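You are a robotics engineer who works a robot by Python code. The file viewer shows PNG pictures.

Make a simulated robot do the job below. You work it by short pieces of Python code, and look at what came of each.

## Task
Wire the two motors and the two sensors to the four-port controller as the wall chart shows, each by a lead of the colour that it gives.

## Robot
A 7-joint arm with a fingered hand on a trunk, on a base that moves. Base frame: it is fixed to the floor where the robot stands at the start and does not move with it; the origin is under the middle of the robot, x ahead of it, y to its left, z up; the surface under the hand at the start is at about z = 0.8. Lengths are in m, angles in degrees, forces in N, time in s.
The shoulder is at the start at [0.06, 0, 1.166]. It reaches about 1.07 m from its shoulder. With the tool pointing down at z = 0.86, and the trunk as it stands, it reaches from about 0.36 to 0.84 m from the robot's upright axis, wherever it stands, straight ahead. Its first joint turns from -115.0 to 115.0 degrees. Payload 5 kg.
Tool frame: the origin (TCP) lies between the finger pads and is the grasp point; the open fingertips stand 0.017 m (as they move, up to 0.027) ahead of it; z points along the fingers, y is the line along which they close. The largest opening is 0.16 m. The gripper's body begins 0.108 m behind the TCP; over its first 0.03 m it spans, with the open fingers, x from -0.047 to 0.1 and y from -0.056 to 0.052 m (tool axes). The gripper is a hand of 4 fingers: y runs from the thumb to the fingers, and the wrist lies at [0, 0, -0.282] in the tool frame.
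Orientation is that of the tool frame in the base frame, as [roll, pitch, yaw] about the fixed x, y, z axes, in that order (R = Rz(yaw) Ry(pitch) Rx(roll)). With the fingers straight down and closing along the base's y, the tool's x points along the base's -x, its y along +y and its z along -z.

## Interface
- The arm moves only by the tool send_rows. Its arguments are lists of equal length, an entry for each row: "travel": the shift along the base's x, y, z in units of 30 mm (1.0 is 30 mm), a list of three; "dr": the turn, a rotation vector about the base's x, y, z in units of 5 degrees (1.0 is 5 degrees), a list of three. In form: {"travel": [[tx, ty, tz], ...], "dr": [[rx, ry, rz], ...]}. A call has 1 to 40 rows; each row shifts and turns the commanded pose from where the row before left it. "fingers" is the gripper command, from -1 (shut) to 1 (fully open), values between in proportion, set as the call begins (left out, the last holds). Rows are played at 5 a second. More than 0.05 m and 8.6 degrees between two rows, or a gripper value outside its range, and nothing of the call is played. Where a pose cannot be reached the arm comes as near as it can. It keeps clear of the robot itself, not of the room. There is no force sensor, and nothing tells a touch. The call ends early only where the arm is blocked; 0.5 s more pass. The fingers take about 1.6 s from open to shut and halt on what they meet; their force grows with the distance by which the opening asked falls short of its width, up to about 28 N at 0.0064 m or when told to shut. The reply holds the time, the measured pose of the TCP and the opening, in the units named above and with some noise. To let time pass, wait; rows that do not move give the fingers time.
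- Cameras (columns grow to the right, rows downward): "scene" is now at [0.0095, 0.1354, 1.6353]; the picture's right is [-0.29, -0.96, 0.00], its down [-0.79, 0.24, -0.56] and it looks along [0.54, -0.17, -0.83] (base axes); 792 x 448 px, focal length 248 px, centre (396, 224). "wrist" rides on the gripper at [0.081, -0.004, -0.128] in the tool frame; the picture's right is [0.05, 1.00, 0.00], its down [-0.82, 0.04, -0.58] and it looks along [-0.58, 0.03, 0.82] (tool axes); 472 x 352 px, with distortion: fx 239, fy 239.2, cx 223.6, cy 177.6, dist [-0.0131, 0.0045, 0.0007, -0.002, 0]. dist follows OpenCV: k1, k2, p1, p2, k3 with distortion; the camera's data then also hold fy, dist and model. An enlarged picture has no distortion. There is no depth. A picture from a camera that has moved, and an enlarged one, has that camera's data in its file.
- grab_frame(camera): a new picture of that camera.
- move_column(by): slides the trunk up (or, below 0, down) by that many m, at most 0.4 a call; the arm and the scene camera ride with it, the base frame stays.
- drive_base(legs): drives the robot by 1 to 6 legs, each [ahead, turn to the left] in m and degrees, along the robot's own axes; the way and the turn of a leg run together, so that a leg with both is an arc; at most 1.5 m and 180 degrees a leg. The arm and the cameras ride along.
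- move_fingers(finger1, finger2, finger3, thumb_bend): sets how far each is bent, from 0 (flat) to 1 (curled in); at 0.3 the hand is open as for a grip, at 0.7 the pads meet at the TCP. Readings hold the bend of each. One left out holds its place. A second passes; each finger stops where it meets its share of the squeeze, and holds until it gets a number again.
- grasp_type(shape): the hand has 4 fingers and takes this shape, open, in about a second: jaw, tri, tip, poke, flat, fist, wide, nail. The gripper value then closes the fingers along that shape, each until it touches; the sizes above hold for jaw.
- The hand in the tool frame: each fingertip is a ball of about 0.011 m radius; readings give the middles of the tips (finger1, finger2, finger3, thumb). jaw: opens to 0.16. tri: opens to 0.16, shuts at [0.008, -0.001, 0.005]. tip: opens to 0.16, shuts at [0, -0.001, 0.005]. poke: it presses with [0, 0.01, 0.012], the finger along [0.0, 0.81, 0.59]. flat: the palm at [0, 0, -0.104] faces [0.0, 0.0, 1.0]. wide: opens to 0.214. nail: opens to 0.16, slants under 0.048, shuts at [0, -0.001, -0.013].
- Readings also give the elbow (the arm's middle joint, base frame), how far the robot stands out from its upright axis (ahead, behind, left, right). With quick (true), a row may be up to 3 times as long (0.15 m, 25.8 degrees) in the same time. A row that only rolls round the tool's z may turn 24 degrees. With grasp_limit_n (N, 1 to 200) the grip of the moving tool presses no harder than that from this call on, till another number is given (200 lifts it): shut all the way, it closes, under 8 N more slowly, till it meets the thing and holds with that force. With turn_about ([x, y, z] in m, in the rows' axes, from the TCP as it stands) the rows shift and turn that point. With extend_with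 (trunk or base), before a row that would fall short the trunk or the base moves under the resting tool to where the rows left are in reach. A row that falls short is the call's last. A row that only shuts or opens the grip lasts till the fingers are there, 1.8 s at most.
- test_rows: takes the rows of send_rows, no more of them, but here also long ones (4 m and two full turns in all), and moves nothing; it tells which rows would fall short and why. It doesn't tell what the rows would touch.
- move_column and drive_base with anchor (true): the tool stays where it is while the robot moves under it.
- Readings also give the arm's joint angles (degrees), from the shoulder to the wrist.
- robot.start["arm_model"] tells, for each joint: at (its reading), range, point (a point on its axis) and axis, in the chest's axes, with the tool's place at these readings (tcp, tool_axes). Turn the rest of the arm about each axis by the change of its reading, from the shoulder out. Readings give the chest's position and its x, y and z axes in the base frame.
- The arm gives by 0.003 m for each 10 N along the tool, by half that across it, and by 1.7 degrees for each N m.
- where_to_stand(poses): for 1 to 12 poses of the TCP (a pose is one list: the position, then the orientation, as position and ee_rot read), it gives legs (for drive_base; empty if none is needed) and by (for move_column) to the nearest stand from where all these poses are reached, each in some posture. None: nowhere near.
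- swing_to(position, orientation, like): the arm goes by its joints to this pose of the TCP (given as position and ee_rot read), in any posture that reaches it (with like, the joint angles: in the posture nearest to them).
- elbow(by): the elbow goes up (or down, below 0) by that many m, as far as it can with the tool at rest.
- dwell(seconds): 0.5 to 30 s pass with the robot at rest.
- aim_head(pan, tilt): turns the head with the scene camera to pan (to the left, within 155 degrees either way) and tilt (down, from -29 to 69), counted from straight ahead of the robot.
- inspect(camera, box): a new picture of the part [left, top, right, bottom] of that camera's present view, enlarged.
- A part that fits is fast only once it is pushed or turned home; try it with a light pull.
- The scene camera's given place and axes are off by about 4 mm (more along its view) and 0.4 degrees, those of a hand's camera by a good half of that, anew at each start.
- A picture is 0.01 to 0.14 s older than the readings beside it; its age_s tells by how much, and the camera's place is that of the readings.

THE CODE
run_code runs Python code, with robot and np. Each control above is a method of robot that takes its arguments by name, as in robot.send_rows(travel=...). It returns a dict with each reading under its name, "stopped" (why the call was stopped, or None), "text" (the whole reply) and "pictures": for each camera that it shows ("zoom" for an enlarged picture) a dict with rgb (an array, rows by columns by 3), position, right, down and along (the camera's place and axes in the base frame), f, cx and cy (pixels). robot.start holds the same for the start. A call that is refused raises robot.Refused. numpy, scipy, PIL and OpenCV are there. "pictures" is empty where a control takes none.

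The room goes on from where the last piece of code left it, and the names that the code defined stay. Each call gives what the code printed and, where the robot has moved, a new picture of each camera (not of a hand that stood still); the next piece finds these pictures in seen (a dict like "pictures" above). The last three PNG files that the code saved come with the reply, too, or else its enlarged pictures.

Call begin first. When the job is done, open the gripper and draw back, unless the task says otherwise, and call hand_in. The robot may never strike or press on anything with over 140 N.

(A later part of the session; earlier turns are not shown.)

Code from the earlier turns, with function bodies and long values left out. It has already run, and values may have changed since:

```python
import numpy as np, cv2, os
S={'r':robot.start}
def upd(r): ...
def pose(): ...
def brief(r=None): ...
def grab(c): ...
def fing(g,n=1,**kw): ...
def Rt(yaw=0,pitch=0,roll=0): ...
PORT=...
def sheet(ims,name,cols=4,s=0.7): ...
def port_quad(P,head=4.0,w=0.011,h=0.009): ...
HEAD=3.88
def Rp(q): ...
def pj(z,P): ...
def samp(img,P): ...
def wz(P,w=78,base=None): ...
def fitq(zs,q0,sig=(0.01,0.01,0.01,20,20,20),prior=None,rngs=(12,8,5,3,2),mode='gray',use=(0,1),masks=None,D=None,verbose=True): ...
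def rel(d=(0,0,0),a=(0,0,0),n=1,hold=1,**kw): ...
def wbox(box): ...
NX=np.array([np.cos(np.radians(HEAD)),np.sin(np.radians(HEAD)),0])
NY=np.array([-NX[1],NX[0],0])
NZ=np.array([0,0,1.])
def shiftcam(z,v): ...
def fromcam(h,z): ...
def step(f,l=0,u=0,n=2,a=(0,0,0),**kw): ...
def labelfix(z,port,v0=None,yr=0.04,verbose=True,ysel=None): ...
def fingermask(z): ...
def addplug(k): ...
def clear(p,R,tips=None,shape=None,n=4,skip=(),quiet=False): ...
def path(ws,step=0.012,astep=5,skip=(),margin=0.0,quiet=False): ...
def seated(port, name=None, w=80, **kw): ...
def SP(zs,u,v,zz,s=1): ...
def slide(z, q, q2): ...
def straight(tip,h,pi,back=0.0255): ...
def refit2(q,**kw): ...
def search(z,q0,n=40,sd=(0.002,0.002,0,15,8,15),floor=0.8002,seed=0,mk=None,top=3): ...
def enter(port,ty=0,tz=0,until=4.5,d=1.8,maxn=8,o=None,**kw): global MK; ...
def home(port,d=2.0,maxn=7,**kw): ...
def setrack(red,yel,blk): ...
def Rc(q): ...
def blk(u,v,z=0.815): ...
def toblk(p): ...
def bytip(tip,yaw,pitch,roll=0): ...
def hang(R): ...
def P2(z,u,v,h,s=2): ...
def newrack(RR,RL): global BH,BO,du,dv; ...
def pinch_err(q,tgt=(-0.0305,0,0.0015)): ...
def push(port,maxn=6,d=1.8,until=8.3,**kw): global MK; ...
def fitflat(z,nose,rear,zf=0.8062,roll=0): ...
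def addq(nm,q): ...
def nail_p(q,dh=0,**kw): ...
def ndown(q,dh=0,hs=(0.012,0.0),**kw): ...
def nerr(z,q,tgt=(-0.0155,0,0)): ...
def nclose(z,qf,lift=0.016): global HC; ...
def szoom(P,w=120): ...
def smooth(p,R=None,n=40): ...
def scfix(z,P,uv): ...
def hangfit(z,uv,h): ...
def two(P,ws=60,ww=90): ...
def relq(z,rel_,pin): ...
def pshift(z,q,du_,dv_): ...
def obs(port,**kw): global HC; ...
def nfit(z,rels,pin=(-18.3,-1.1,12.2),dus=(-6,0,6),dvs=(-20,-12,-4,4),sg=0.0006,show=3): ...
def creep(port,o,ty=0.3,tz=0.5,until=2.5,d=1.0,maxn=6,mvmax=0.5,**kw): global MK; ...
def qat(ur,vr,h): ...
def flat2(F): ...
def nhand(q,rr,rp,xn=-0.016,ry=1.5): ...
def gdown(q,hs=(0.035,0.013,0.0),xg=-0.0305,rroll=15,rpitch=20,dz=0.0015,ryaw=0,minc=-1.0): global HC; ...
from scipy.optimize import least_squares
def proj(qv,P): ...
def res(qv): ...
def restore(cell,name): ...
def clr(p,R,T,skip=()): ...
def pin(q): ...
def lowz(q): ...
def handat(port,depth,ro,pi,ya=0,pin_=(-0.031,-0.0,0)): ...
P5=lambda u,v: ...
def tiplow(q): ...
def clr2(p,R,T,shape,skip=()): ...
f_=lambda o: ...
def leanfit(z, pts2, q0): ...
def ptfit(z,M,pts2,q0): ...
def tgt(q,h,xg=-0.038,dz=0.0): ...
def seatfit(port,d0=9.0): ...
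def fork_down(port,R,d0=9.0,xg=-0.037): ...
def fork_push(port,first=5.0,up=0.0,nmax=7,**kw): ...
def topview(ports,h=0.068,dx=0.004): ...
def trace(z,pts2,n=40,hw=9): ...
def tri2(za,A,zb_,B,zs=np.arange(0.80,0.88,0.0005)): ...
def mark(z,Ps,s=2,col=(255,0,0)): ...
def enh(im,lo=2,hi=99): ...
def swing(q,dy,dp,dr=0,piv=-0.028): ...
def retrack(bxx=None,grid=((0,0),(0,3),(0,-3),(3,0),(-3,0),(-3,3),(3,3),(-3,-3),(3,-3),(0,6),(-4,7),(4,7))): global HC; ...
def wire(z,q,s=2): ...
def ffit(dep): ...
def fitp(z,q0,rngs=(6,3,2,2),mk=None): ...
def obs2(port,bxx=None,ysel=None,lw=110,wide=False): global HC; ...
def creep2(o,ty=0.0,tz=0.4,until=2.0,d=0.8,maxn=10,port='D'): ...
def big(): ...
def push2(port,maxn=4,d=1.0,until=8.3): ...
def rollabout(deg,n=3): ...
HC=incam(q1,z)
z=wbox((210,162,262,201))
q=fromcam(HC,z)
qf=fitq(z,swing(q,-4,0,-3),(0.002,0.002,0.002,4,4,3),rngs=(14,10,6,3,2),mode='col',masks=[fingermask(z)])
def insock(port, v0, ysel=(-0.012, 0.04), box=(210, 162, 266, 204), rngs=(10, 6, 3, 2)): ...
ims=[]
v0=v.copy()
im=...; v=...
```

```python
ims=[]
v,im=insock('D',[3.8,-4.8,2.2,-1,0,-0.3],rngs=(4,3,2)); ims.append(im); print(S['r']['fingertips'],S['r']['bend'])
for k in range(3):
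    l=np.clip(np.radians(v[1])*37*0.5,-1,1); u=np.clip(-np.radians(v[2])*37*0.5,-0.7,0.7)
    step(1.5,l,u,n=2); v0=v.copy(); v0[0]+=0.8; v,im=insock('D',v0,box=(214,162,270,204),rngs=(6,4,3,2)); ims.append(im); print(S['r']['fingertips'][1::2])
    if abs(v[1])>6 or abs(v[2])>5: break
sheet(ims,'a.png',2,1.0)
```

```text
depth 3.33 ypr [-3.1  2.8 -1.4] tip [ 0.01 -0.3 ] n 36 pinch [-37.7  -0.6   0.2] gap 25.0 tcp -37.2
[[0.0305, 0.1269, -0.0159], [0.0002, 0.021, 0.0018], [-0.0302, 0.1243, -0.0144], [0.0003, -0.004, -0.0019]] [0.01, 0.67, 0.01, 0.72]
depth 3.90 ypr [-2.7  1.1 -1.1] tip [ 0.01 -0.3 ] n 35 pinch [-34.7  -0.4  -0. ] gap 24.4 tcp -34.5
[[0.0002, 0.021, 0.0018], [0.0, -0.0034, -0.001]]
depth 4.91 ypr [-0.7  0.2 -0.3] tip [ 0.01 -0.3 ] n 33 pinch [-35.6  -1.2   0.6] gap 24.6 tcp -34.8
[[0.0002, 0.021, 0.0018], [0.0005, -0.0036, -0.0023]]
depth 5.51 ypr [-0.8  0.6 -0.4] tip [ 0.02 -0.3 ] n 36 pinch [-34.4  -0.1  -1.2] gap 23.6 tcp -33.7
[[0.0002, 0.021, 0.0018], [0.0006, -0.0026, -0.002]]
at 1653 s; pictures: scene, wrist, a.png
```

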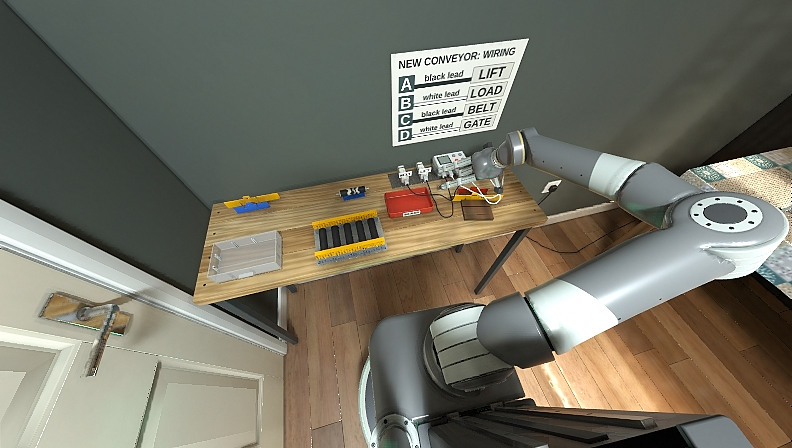

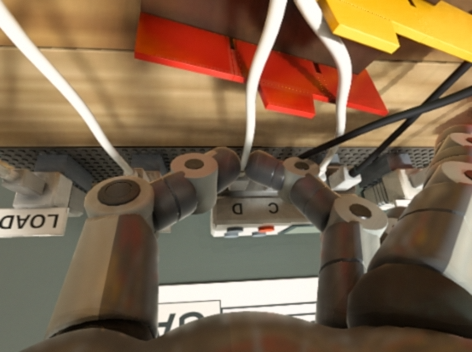

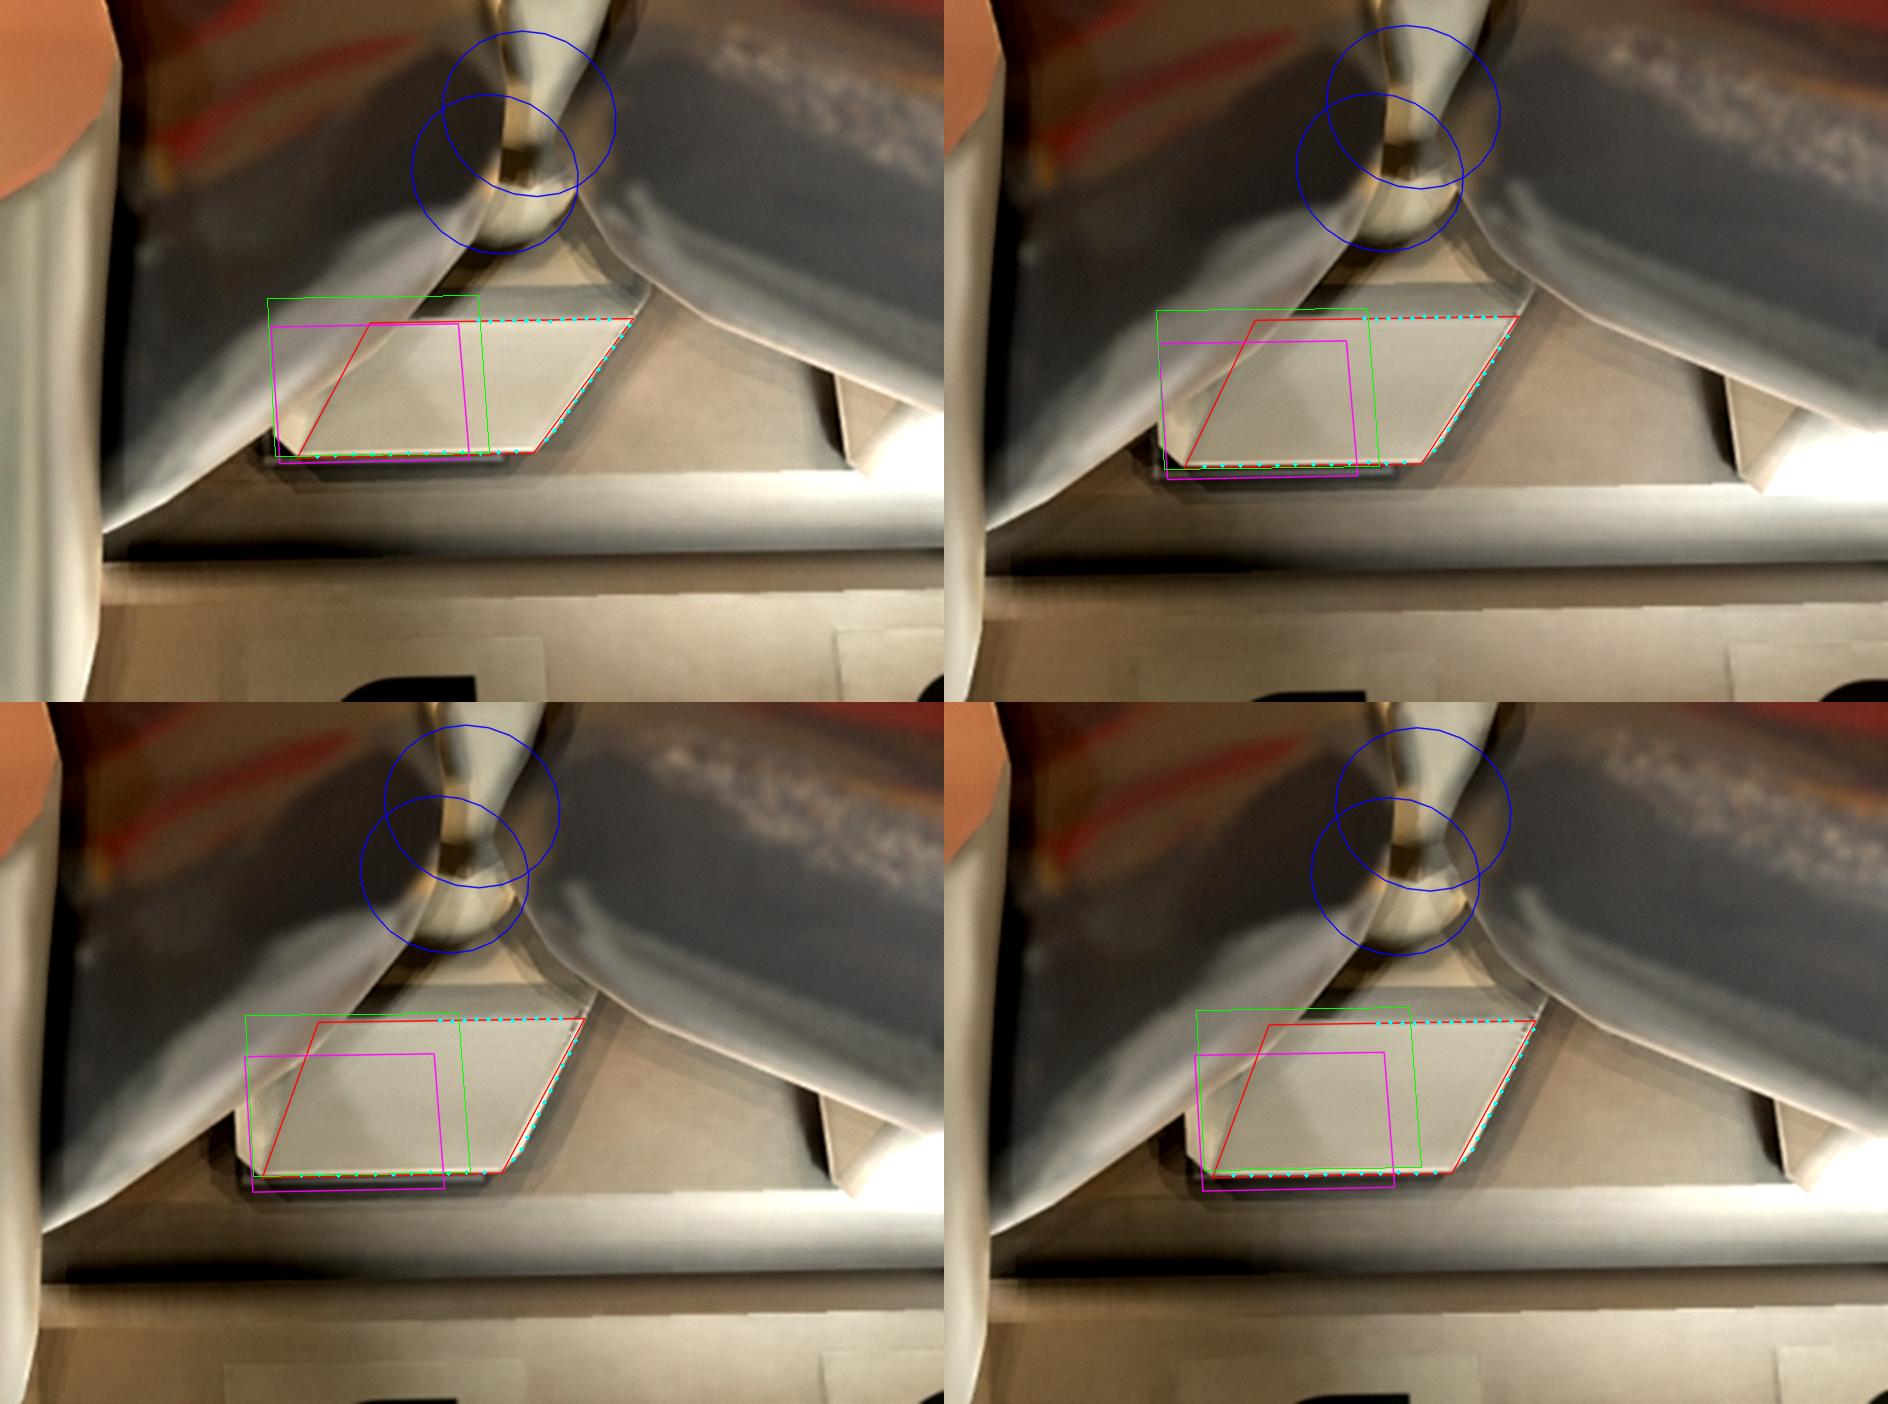

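```python
ims=[]; hist=[v[0]]
for k in range(6):
    l=np.clip(np.radians(v[1])*37*0.4,-0.7,0.7); u=np.clip(-np.radians(v[2])*37*0.4,-0.5,0.5)
    step(1.5,l,u,n=2); v0=v.copy(); v0[0]=min(v0[0]+0.8,max(v[0],9.2)); v,im=insock('D',v0,box=(214,162,270,204),rngs=(6,4,3,2)); ims.append(im); hist.append(v[0])
    if abs(v[1])>6 or abs(v[2])>5 or (len(hist)>2 and hist[-1]>8.5 and hist[-1]-hist[-2]<0.3): break
print(S['r']['fingertips']); sheet(ims[-4:],'a.png',2,1.0)
```

```text
depth 5.87 ypr [-0.1 -0.4 -0.2] tip [ 0.01 -0.3 ] n 36 pinch [-35.3  -1.6  -0.7] gap 23.6 tcp -34.6
depth 6.33 ypr [ 0.5  0.  -4.7] tip [ 0.01 -0.3 ] n 19 pinch [-31.6  -2.   -1.7] gap 23.6 tcp -30.9
depth 10.43 ypr [-0.8 -1.7 -5.7] tip [ 0.01 -0.3 ] n 21 pinch [-31.1  -1.    0.2] gap 25.1 tcp -30.3
depth 12.28 ypr [-1.5 -2.6 -1.5] tip [ 0.01 -0.3 ] n 30 pinch [-30.7  -1.5   0.4] gap 25.1 tcp -29.9
depth 12.23 ypr [-2.1 -2.  -0.9] tip [ 0.01 -0.3 ] n 25 pinch [-29.6  -2.2   0.3] gap 25.1 tcp -28.8
[[0.0305, 0.1269, -0.0159], [-0.0002, 0.0225, 0.001], [-0.0302, 0.1243, -0.0144], [0.0006, -0.0026, -0.002]]
at 1657 s; pictures: scene, wrist, a.png
```

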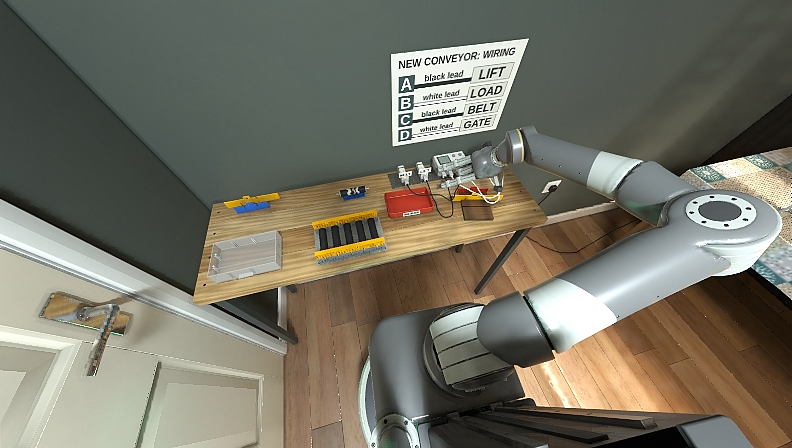

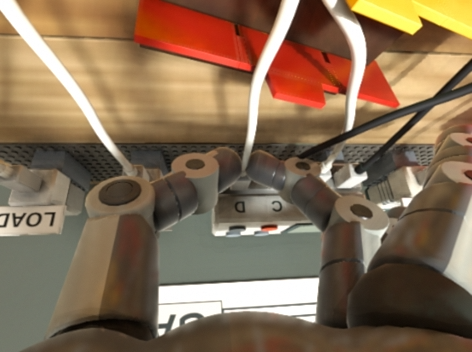

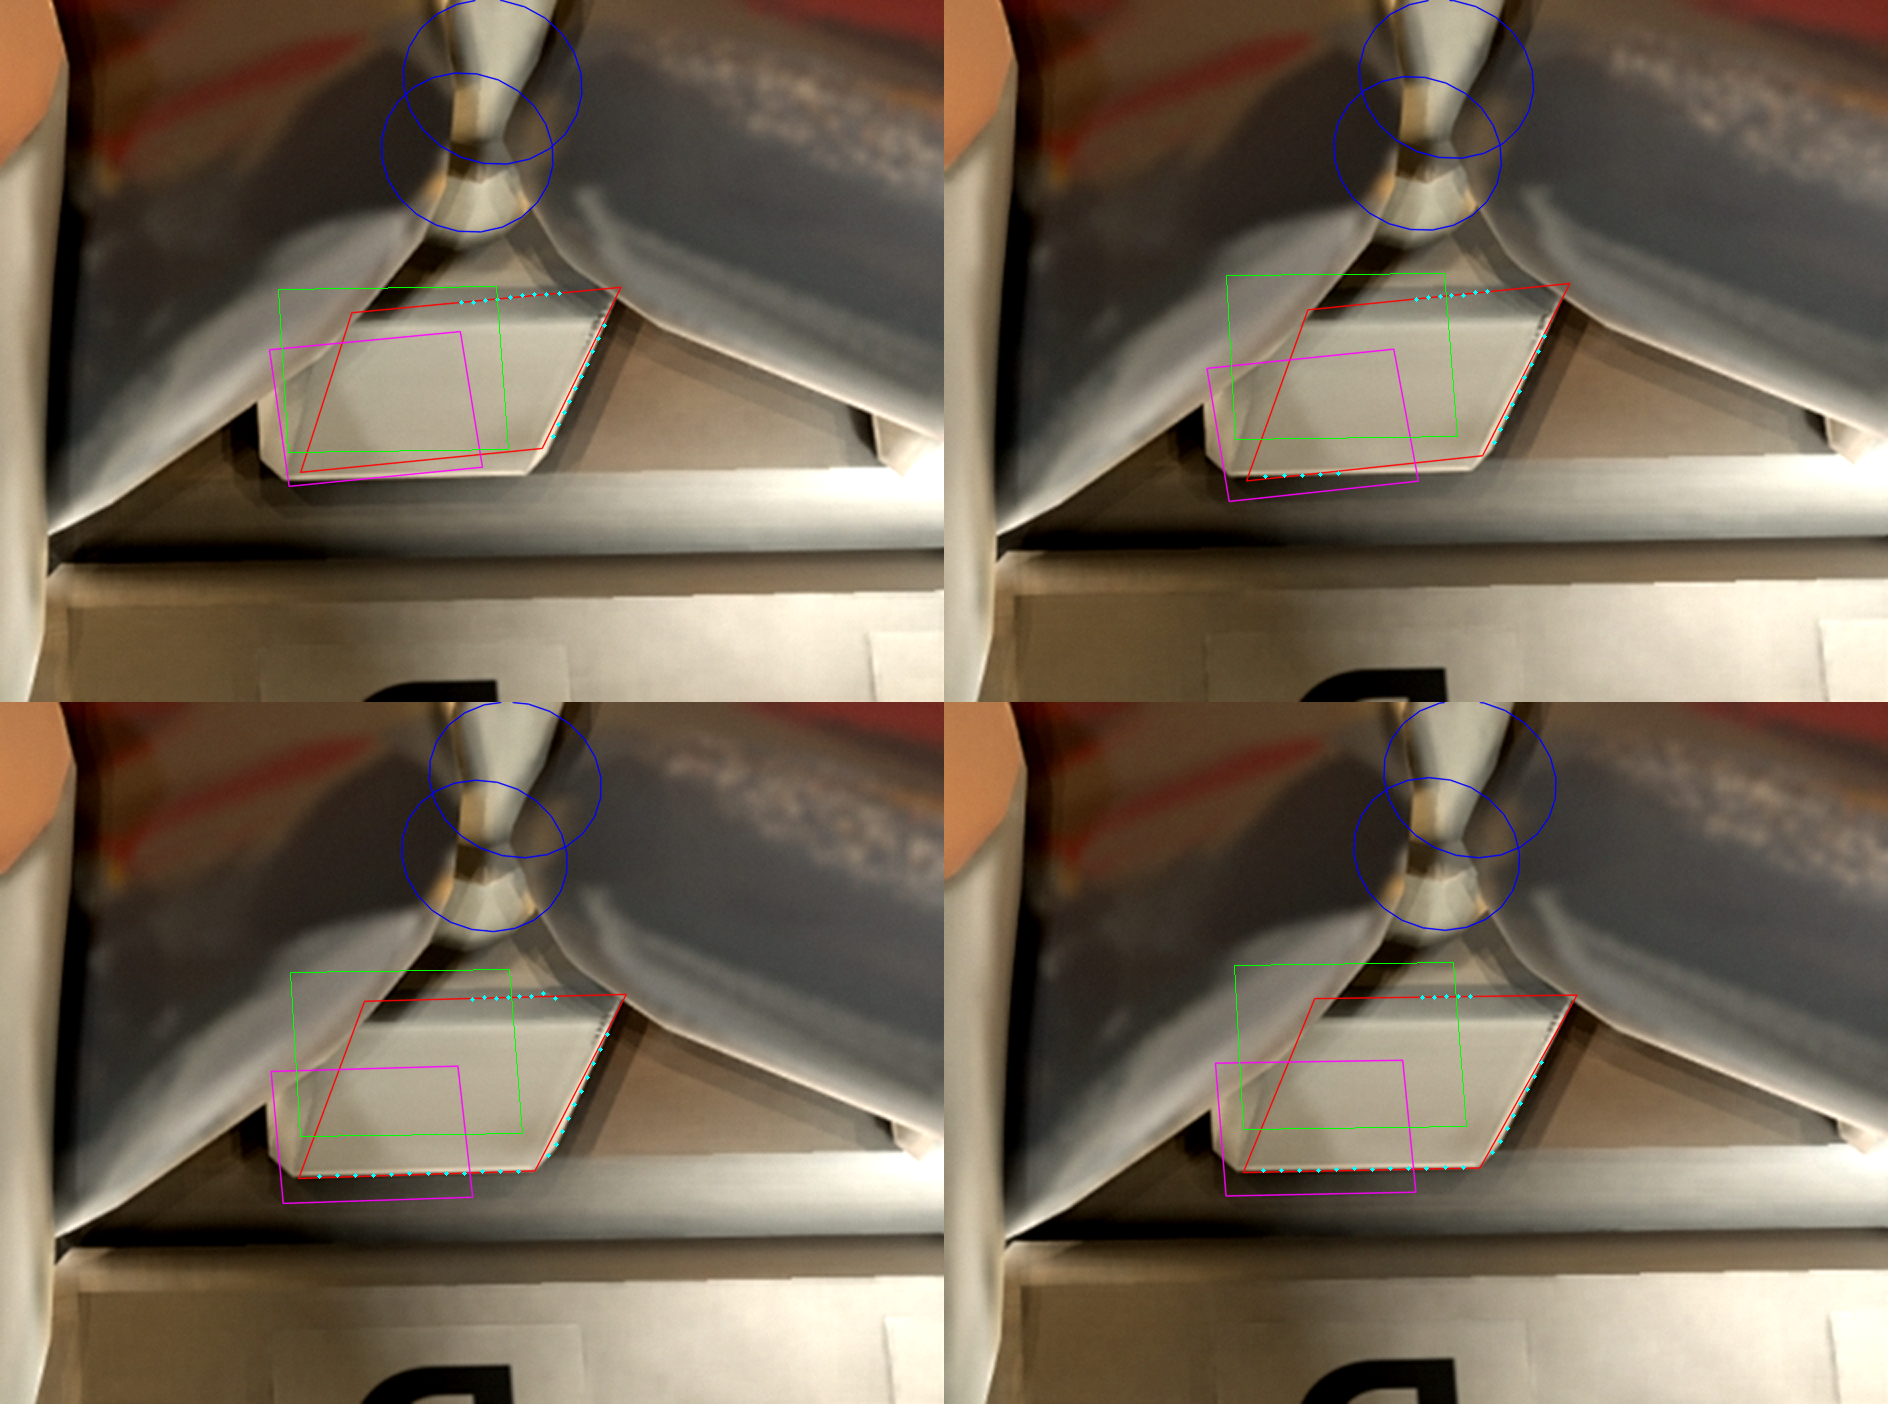

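```python
v,i1=insock('D',[9.8,-1,0.8,-0.5,0,-0.3],box=(214,162,270,204),rngs=(4,3,2))
step(1.2,0,-0.2,n=2)
v,i2=insock('D',v,box=(214,162,270,204),rngs=(5,3,2))
im=seated('D',ysel=(-0.012,0.04)); print(S['r']['fingertips'])
sheet([i1,i2],'a.png',2,1.0)
```

```text
depth 10.38 ypr [-0.4  1.  -0.4] tip [ 0.01 -0.3 ] n 29 pinch [-29.6  -2.2   0.3] gap 25.1 tcp -28.8
depth 10.40 ypr [-0.4  0.9 -0.1] tip [ 0.01 -0.3 ] n 28 pinch [-29.2  -2.2   0.3] gap 25.1 tcp -28.4
D depth [ 9.9  -0.06  0.  ] score 0.99 ncc 0.97 tcp -28.4
[[0.0305, 0.1269, -0.0159], [-0.0002, 0.0225, 0.001], [-0.0302, 0.1243, -0.0144], [0.0006, -0.0026, -0.002]]
at 1657 s; pictures: scene, wrist, a.png
```

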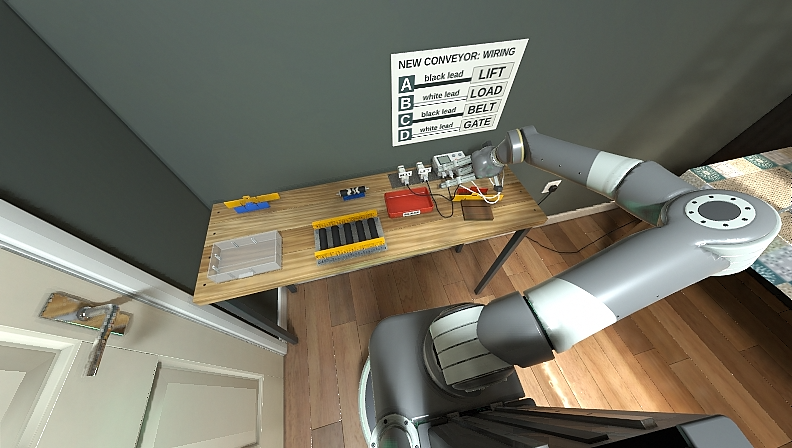

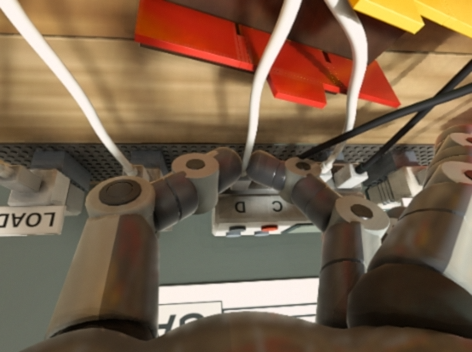

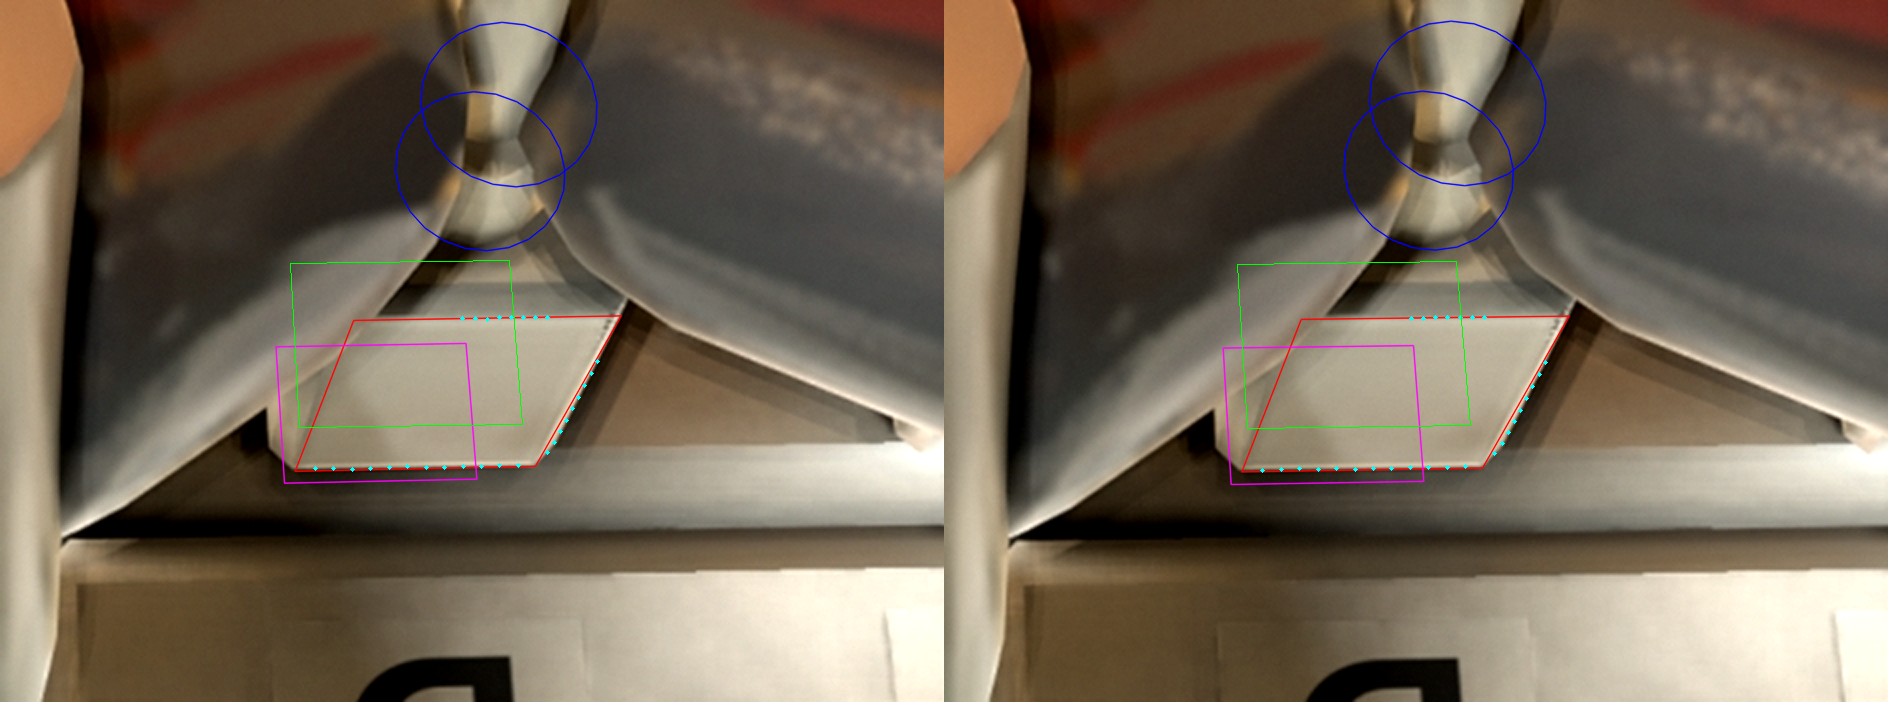

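```python
step(-4.5,0,0,n=3); print(S['r']['bend'],S['r']['fingertips'])
v,i1=insock('D',v,box=(214,162,270,204),rngs=(5,3,2))
b2=S['r']['bend'][1]
r=upd(robot.move_fingers(finger1=0,finger2=b2-0.005,finger3=0,thumb_bend=0.67)); print(r['bend'],r['fingertips'])
step(-1.5,0,4,n=2); step(-2,-1,16,n=5)
z=wbox((180,110,320,214))
sheet([i1,cv2.resize(z['rgb'],None,fx=2,fy=2,interpolation=cv2.INTER_CUBIC)],'a.png',2,1.0); brief()
```

```text
[0.01, 0.66, 0.01, 0.74] [[0.0305, 0.1269, -0.0159], [-0.0002, 0.0225, 0.001], [-0.0302, 0.1243, -0.0144], [0.0006, -0.0026, -0.002]]
depth 10.41 ypr [-0.8  0.9  0. ] tip [ 0.01 -0.3 ] n 27 pinch [-30.2  -1.7   1.8] gap 25.1 tcp -29.5
[0.01, 0.65, 0.01, 0.67] [[0.0305, 0.1269, -0.0159], [-0.0001, 0.0244, 0.0004], [-0.0302, 0.1243, -0.0144], [0.0004, -0.0151, 0.0026]]
t 1662.2 pos [0.6089, -0.3245, 0.8556] rot [175.4, 33.1, -176.7] w 0.1335 stop None J [87.6, 60.5, 78.7, 107.9, -76.2, 44.6, -93.5] elbow [0.0801, -0.4044, 1.1984]
at 1662 s; pictures: scene, wrist, a.png
```

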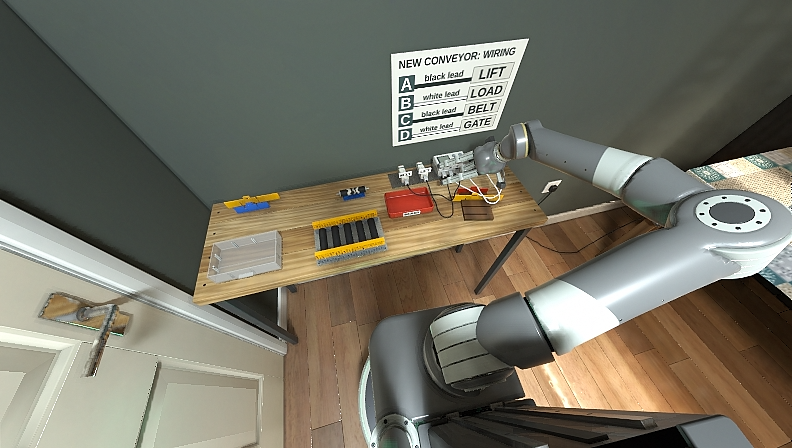

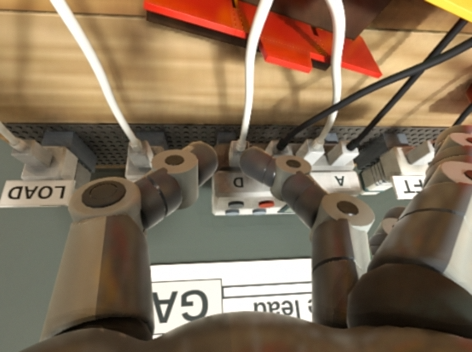

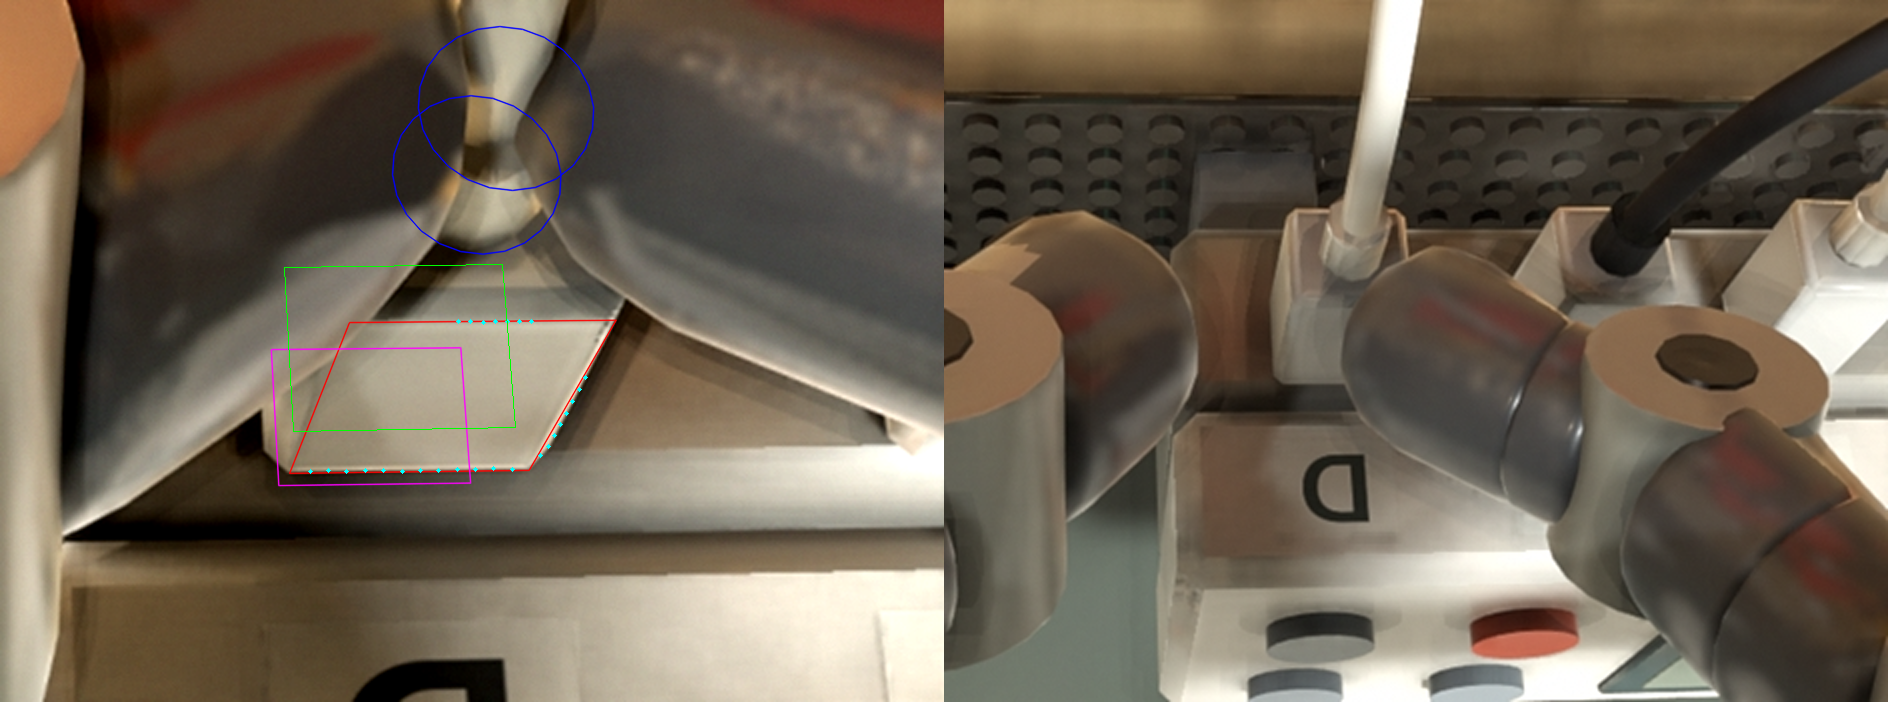

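```python
addplug('D')
p0,R0=pose(); path([(p0+[-0.01,0,0.05],R0)],step=0.012)
fing(-0.3,4)
ims=topview(['C','D']); ims+=topview(['A','B'])
sheet(ims,'a.png',2,2.0)
```

```text
t 1663.7 pos [0.5996, -0.3224, 0.906] rot [175.3, 33.1, -176.7] w 0.1335 stop None J [90.9, 57.9, 84.6, 107.8, -72.7, 49.9, -97.2] elbow [0.0625, -0.3958, 1.216]
g -0.3 w 0.055 bend [0.02, 0.56, 0.01, 0.56] tips [[0.0294, 0.1246, -0.0154], [0.0002, 0.0391, 0.0067], [-0.0302, 0.1243, -0.0144], [-0.0002, -0.041, 0.0037]]
t 1667.4 pos [0.6447, -0.2992, 0.9025] rot [180.0, 0.2, -175.7] w 0.0551 stop None J [53.0, 53.5, 61.8, 72.4, -74.7, 94.8, -118.0] elbow [0.249, -0.3008, 1.2287]
C depth [ 9.12 -0.28 -0.02] score 0.94 ncc 0.98 tcp 4.1
D depth [9.51 0.05 0.04] score 0.93 ncc 0.98 tcp 4.1
t 1669.3 pos [0.6419, -0.2404, 0.9035] rot [179.7, 0.0, -176.3] w 0.0551 stop None J [51.4, 51.9, 64.1, 77.4, -74.1, 93.8, -110.4] elbow [0.2525, -0.2904, 1.24]
A depth [ 9.35 -0.08  0.01] score 0.96 ncc 0.98 tcp 5.7
B depth [ 8.93 -0.14  0.04] score 0.9 ncc 0.98 tcp 5.7
at 1670 s; pictures: scene, wrist, a.png
```

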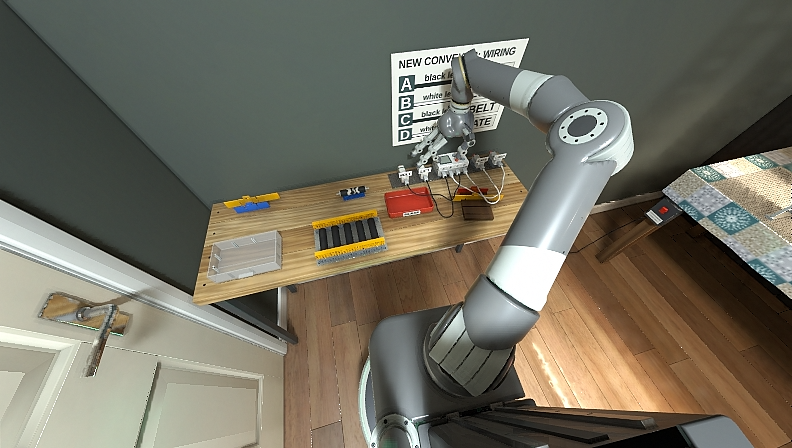

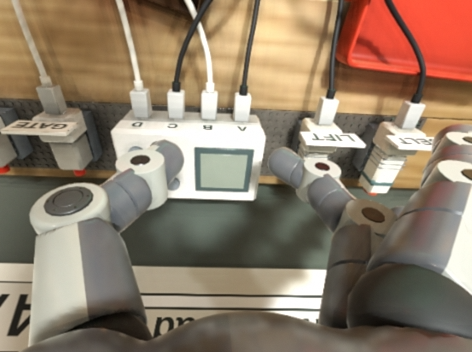

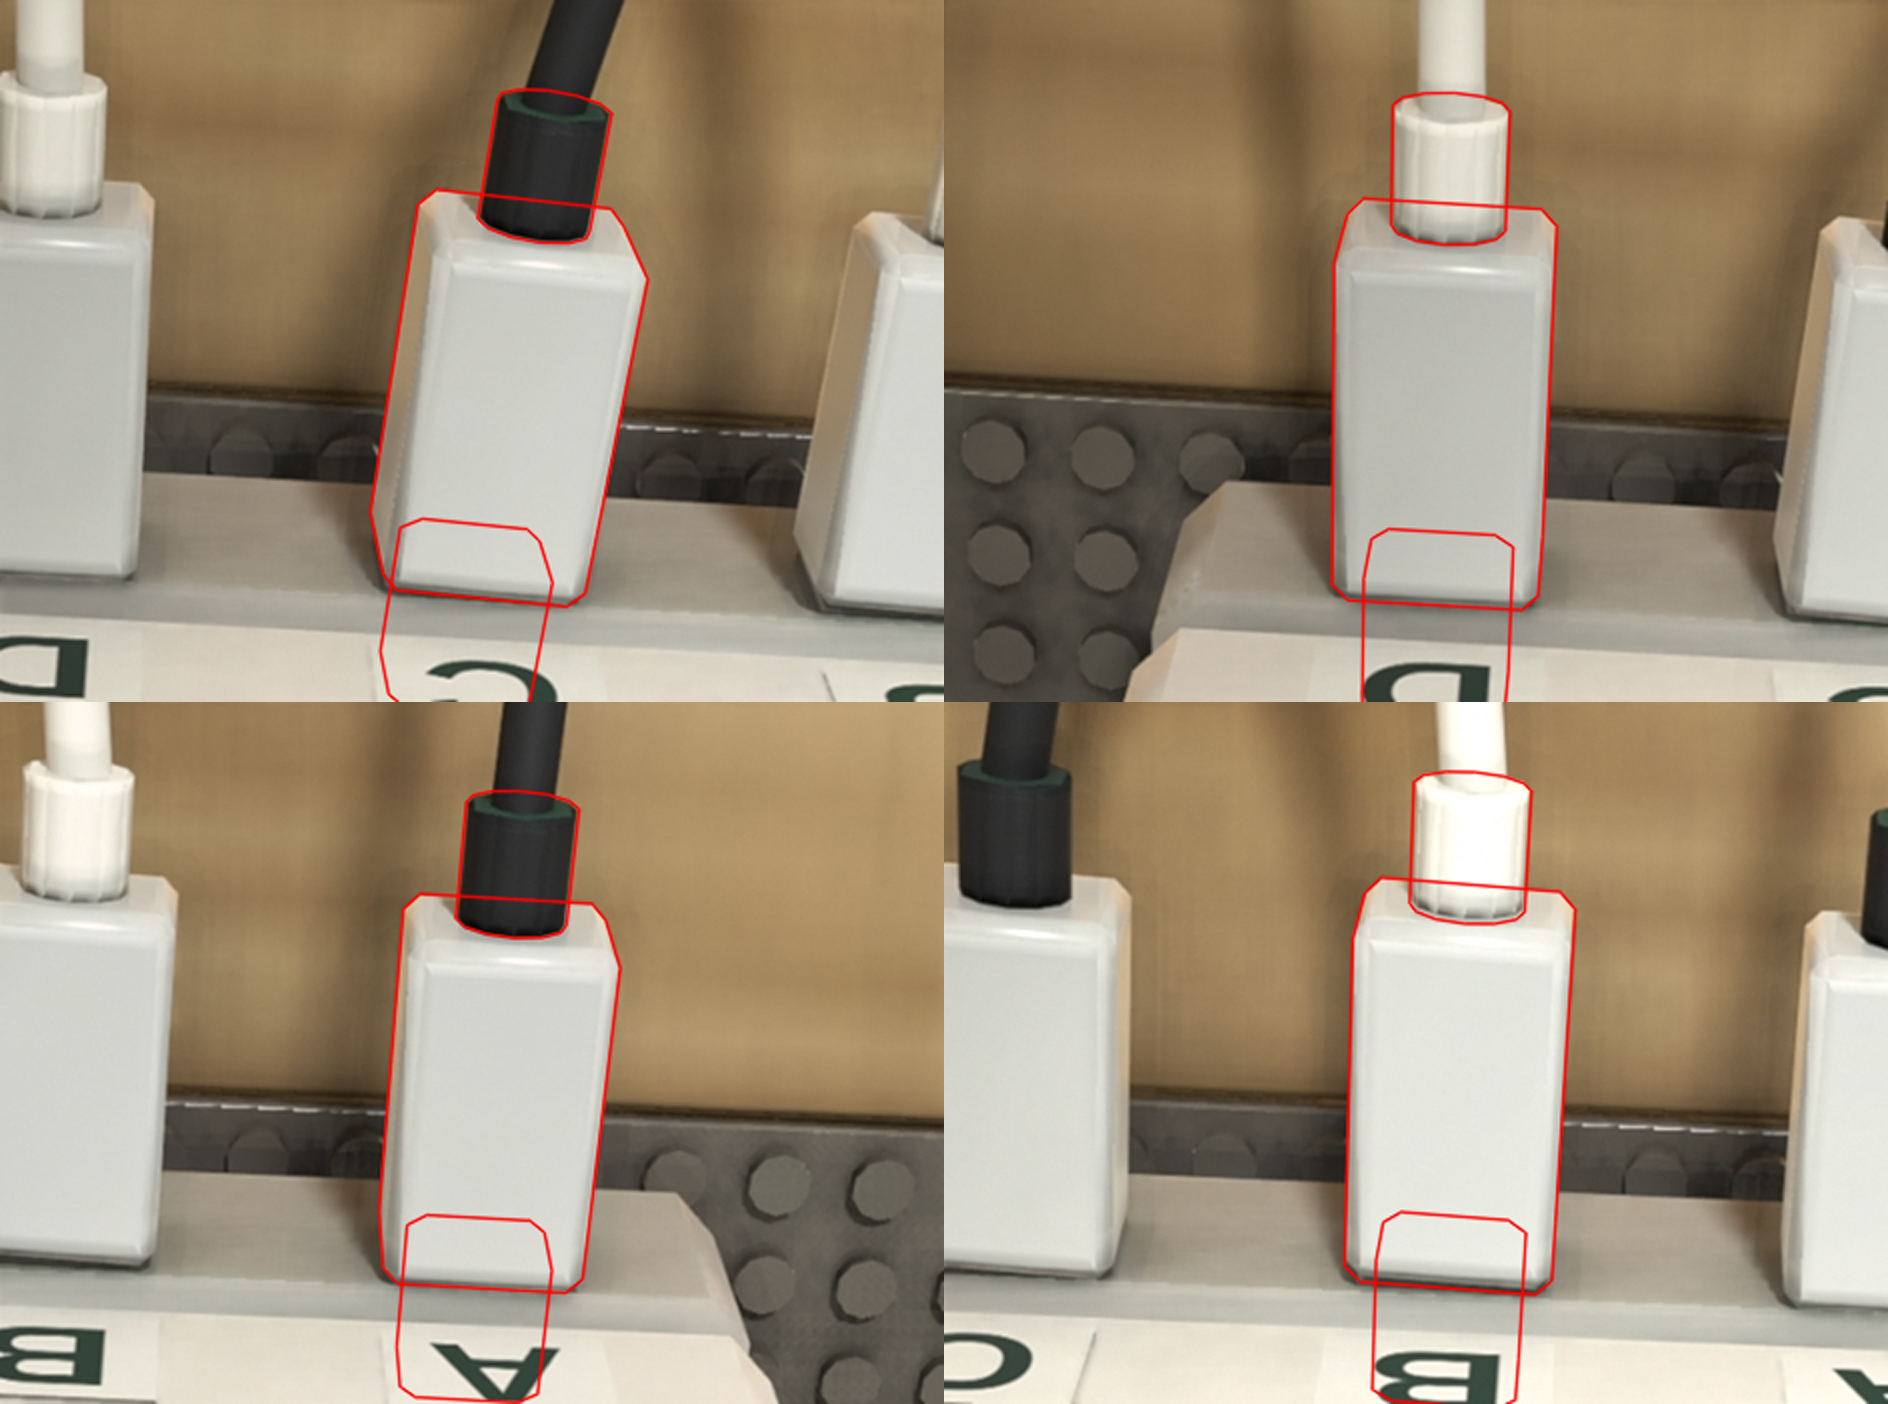

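```python
ims=[]
def top1(k,h=0.075,dy=0.0):
    P=PORT[k]+NX*0.004+NZ*h+NY*dy; R=Rt(4,0,0); c=clear(P,R,quiet=True)
    if c<5: clear(P,R); raise RuntimeError('tight')
    path([(P,R)],step=0.015,astep=4); rel(); return seated(k,w=70)
for k in ['LIFT','BELT']: ims.append(top1(k))
for k in ['GATE','LOAD']: ims.append(top1(k))
sheet(ims,'a.png',2,2.0)
```

```text
t 1671.3 pos [0.6333, -0.1514, 0.9138] rot [-179.7, -0.2, -175.8] w 0.0551 stop None J [47.8, 49.7, 67.6, 83.4, -74.3, 93.1, -100.3] elbow [0.2597, -0.269, 1.2542]
LIFT depth [ 9.06  0.   -0.08] score 0.92 ncc 0.99 tcp 3.2
t 1673.2 pos [0.6316, -0.0795, 0.9106] rot [179.9, -0.3, -175.8] w 0.0551 stop None J [42.3, 48.8, 67.8, 85.8, -72.7, 91.2, -92.4] elbow [0.2764, -0.244, 1.2588]
BELT depth [9.12 0.02 0.03] score 0.88 ncc 0.99 tcp 6.2
t 1678.3 pos [0.6478, -0.3831, 0.9109] rot [179.8, 0.3, -176.3] w 0.0551 stop None J [53.0, 57.1, 58.5, 59.5, -77.0, 100.9, -131.0] elbow [0.2592, -0.3164, 1.2041]
GATE depth [ 9.35 -0.04  0.07] score 0.91 ncc 0.99 tcp 2.0
t 1680.2 pos [0.6561, -0.4584, 0.9096] rot [179.7, 0.3, -175.9] w 0.0551 stop None J [48.1, 62.8, 51.5, 40.5, -78.5, 108.5, -147.2] elbow [0.2895, -0.3072, 1.1688]
LOAD depth [ 9.03 -0.01  0.06] score 0.92 ncc 0.99 tcp 3.5
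at 1681 s; pictures: scene, wrist, a.png
```

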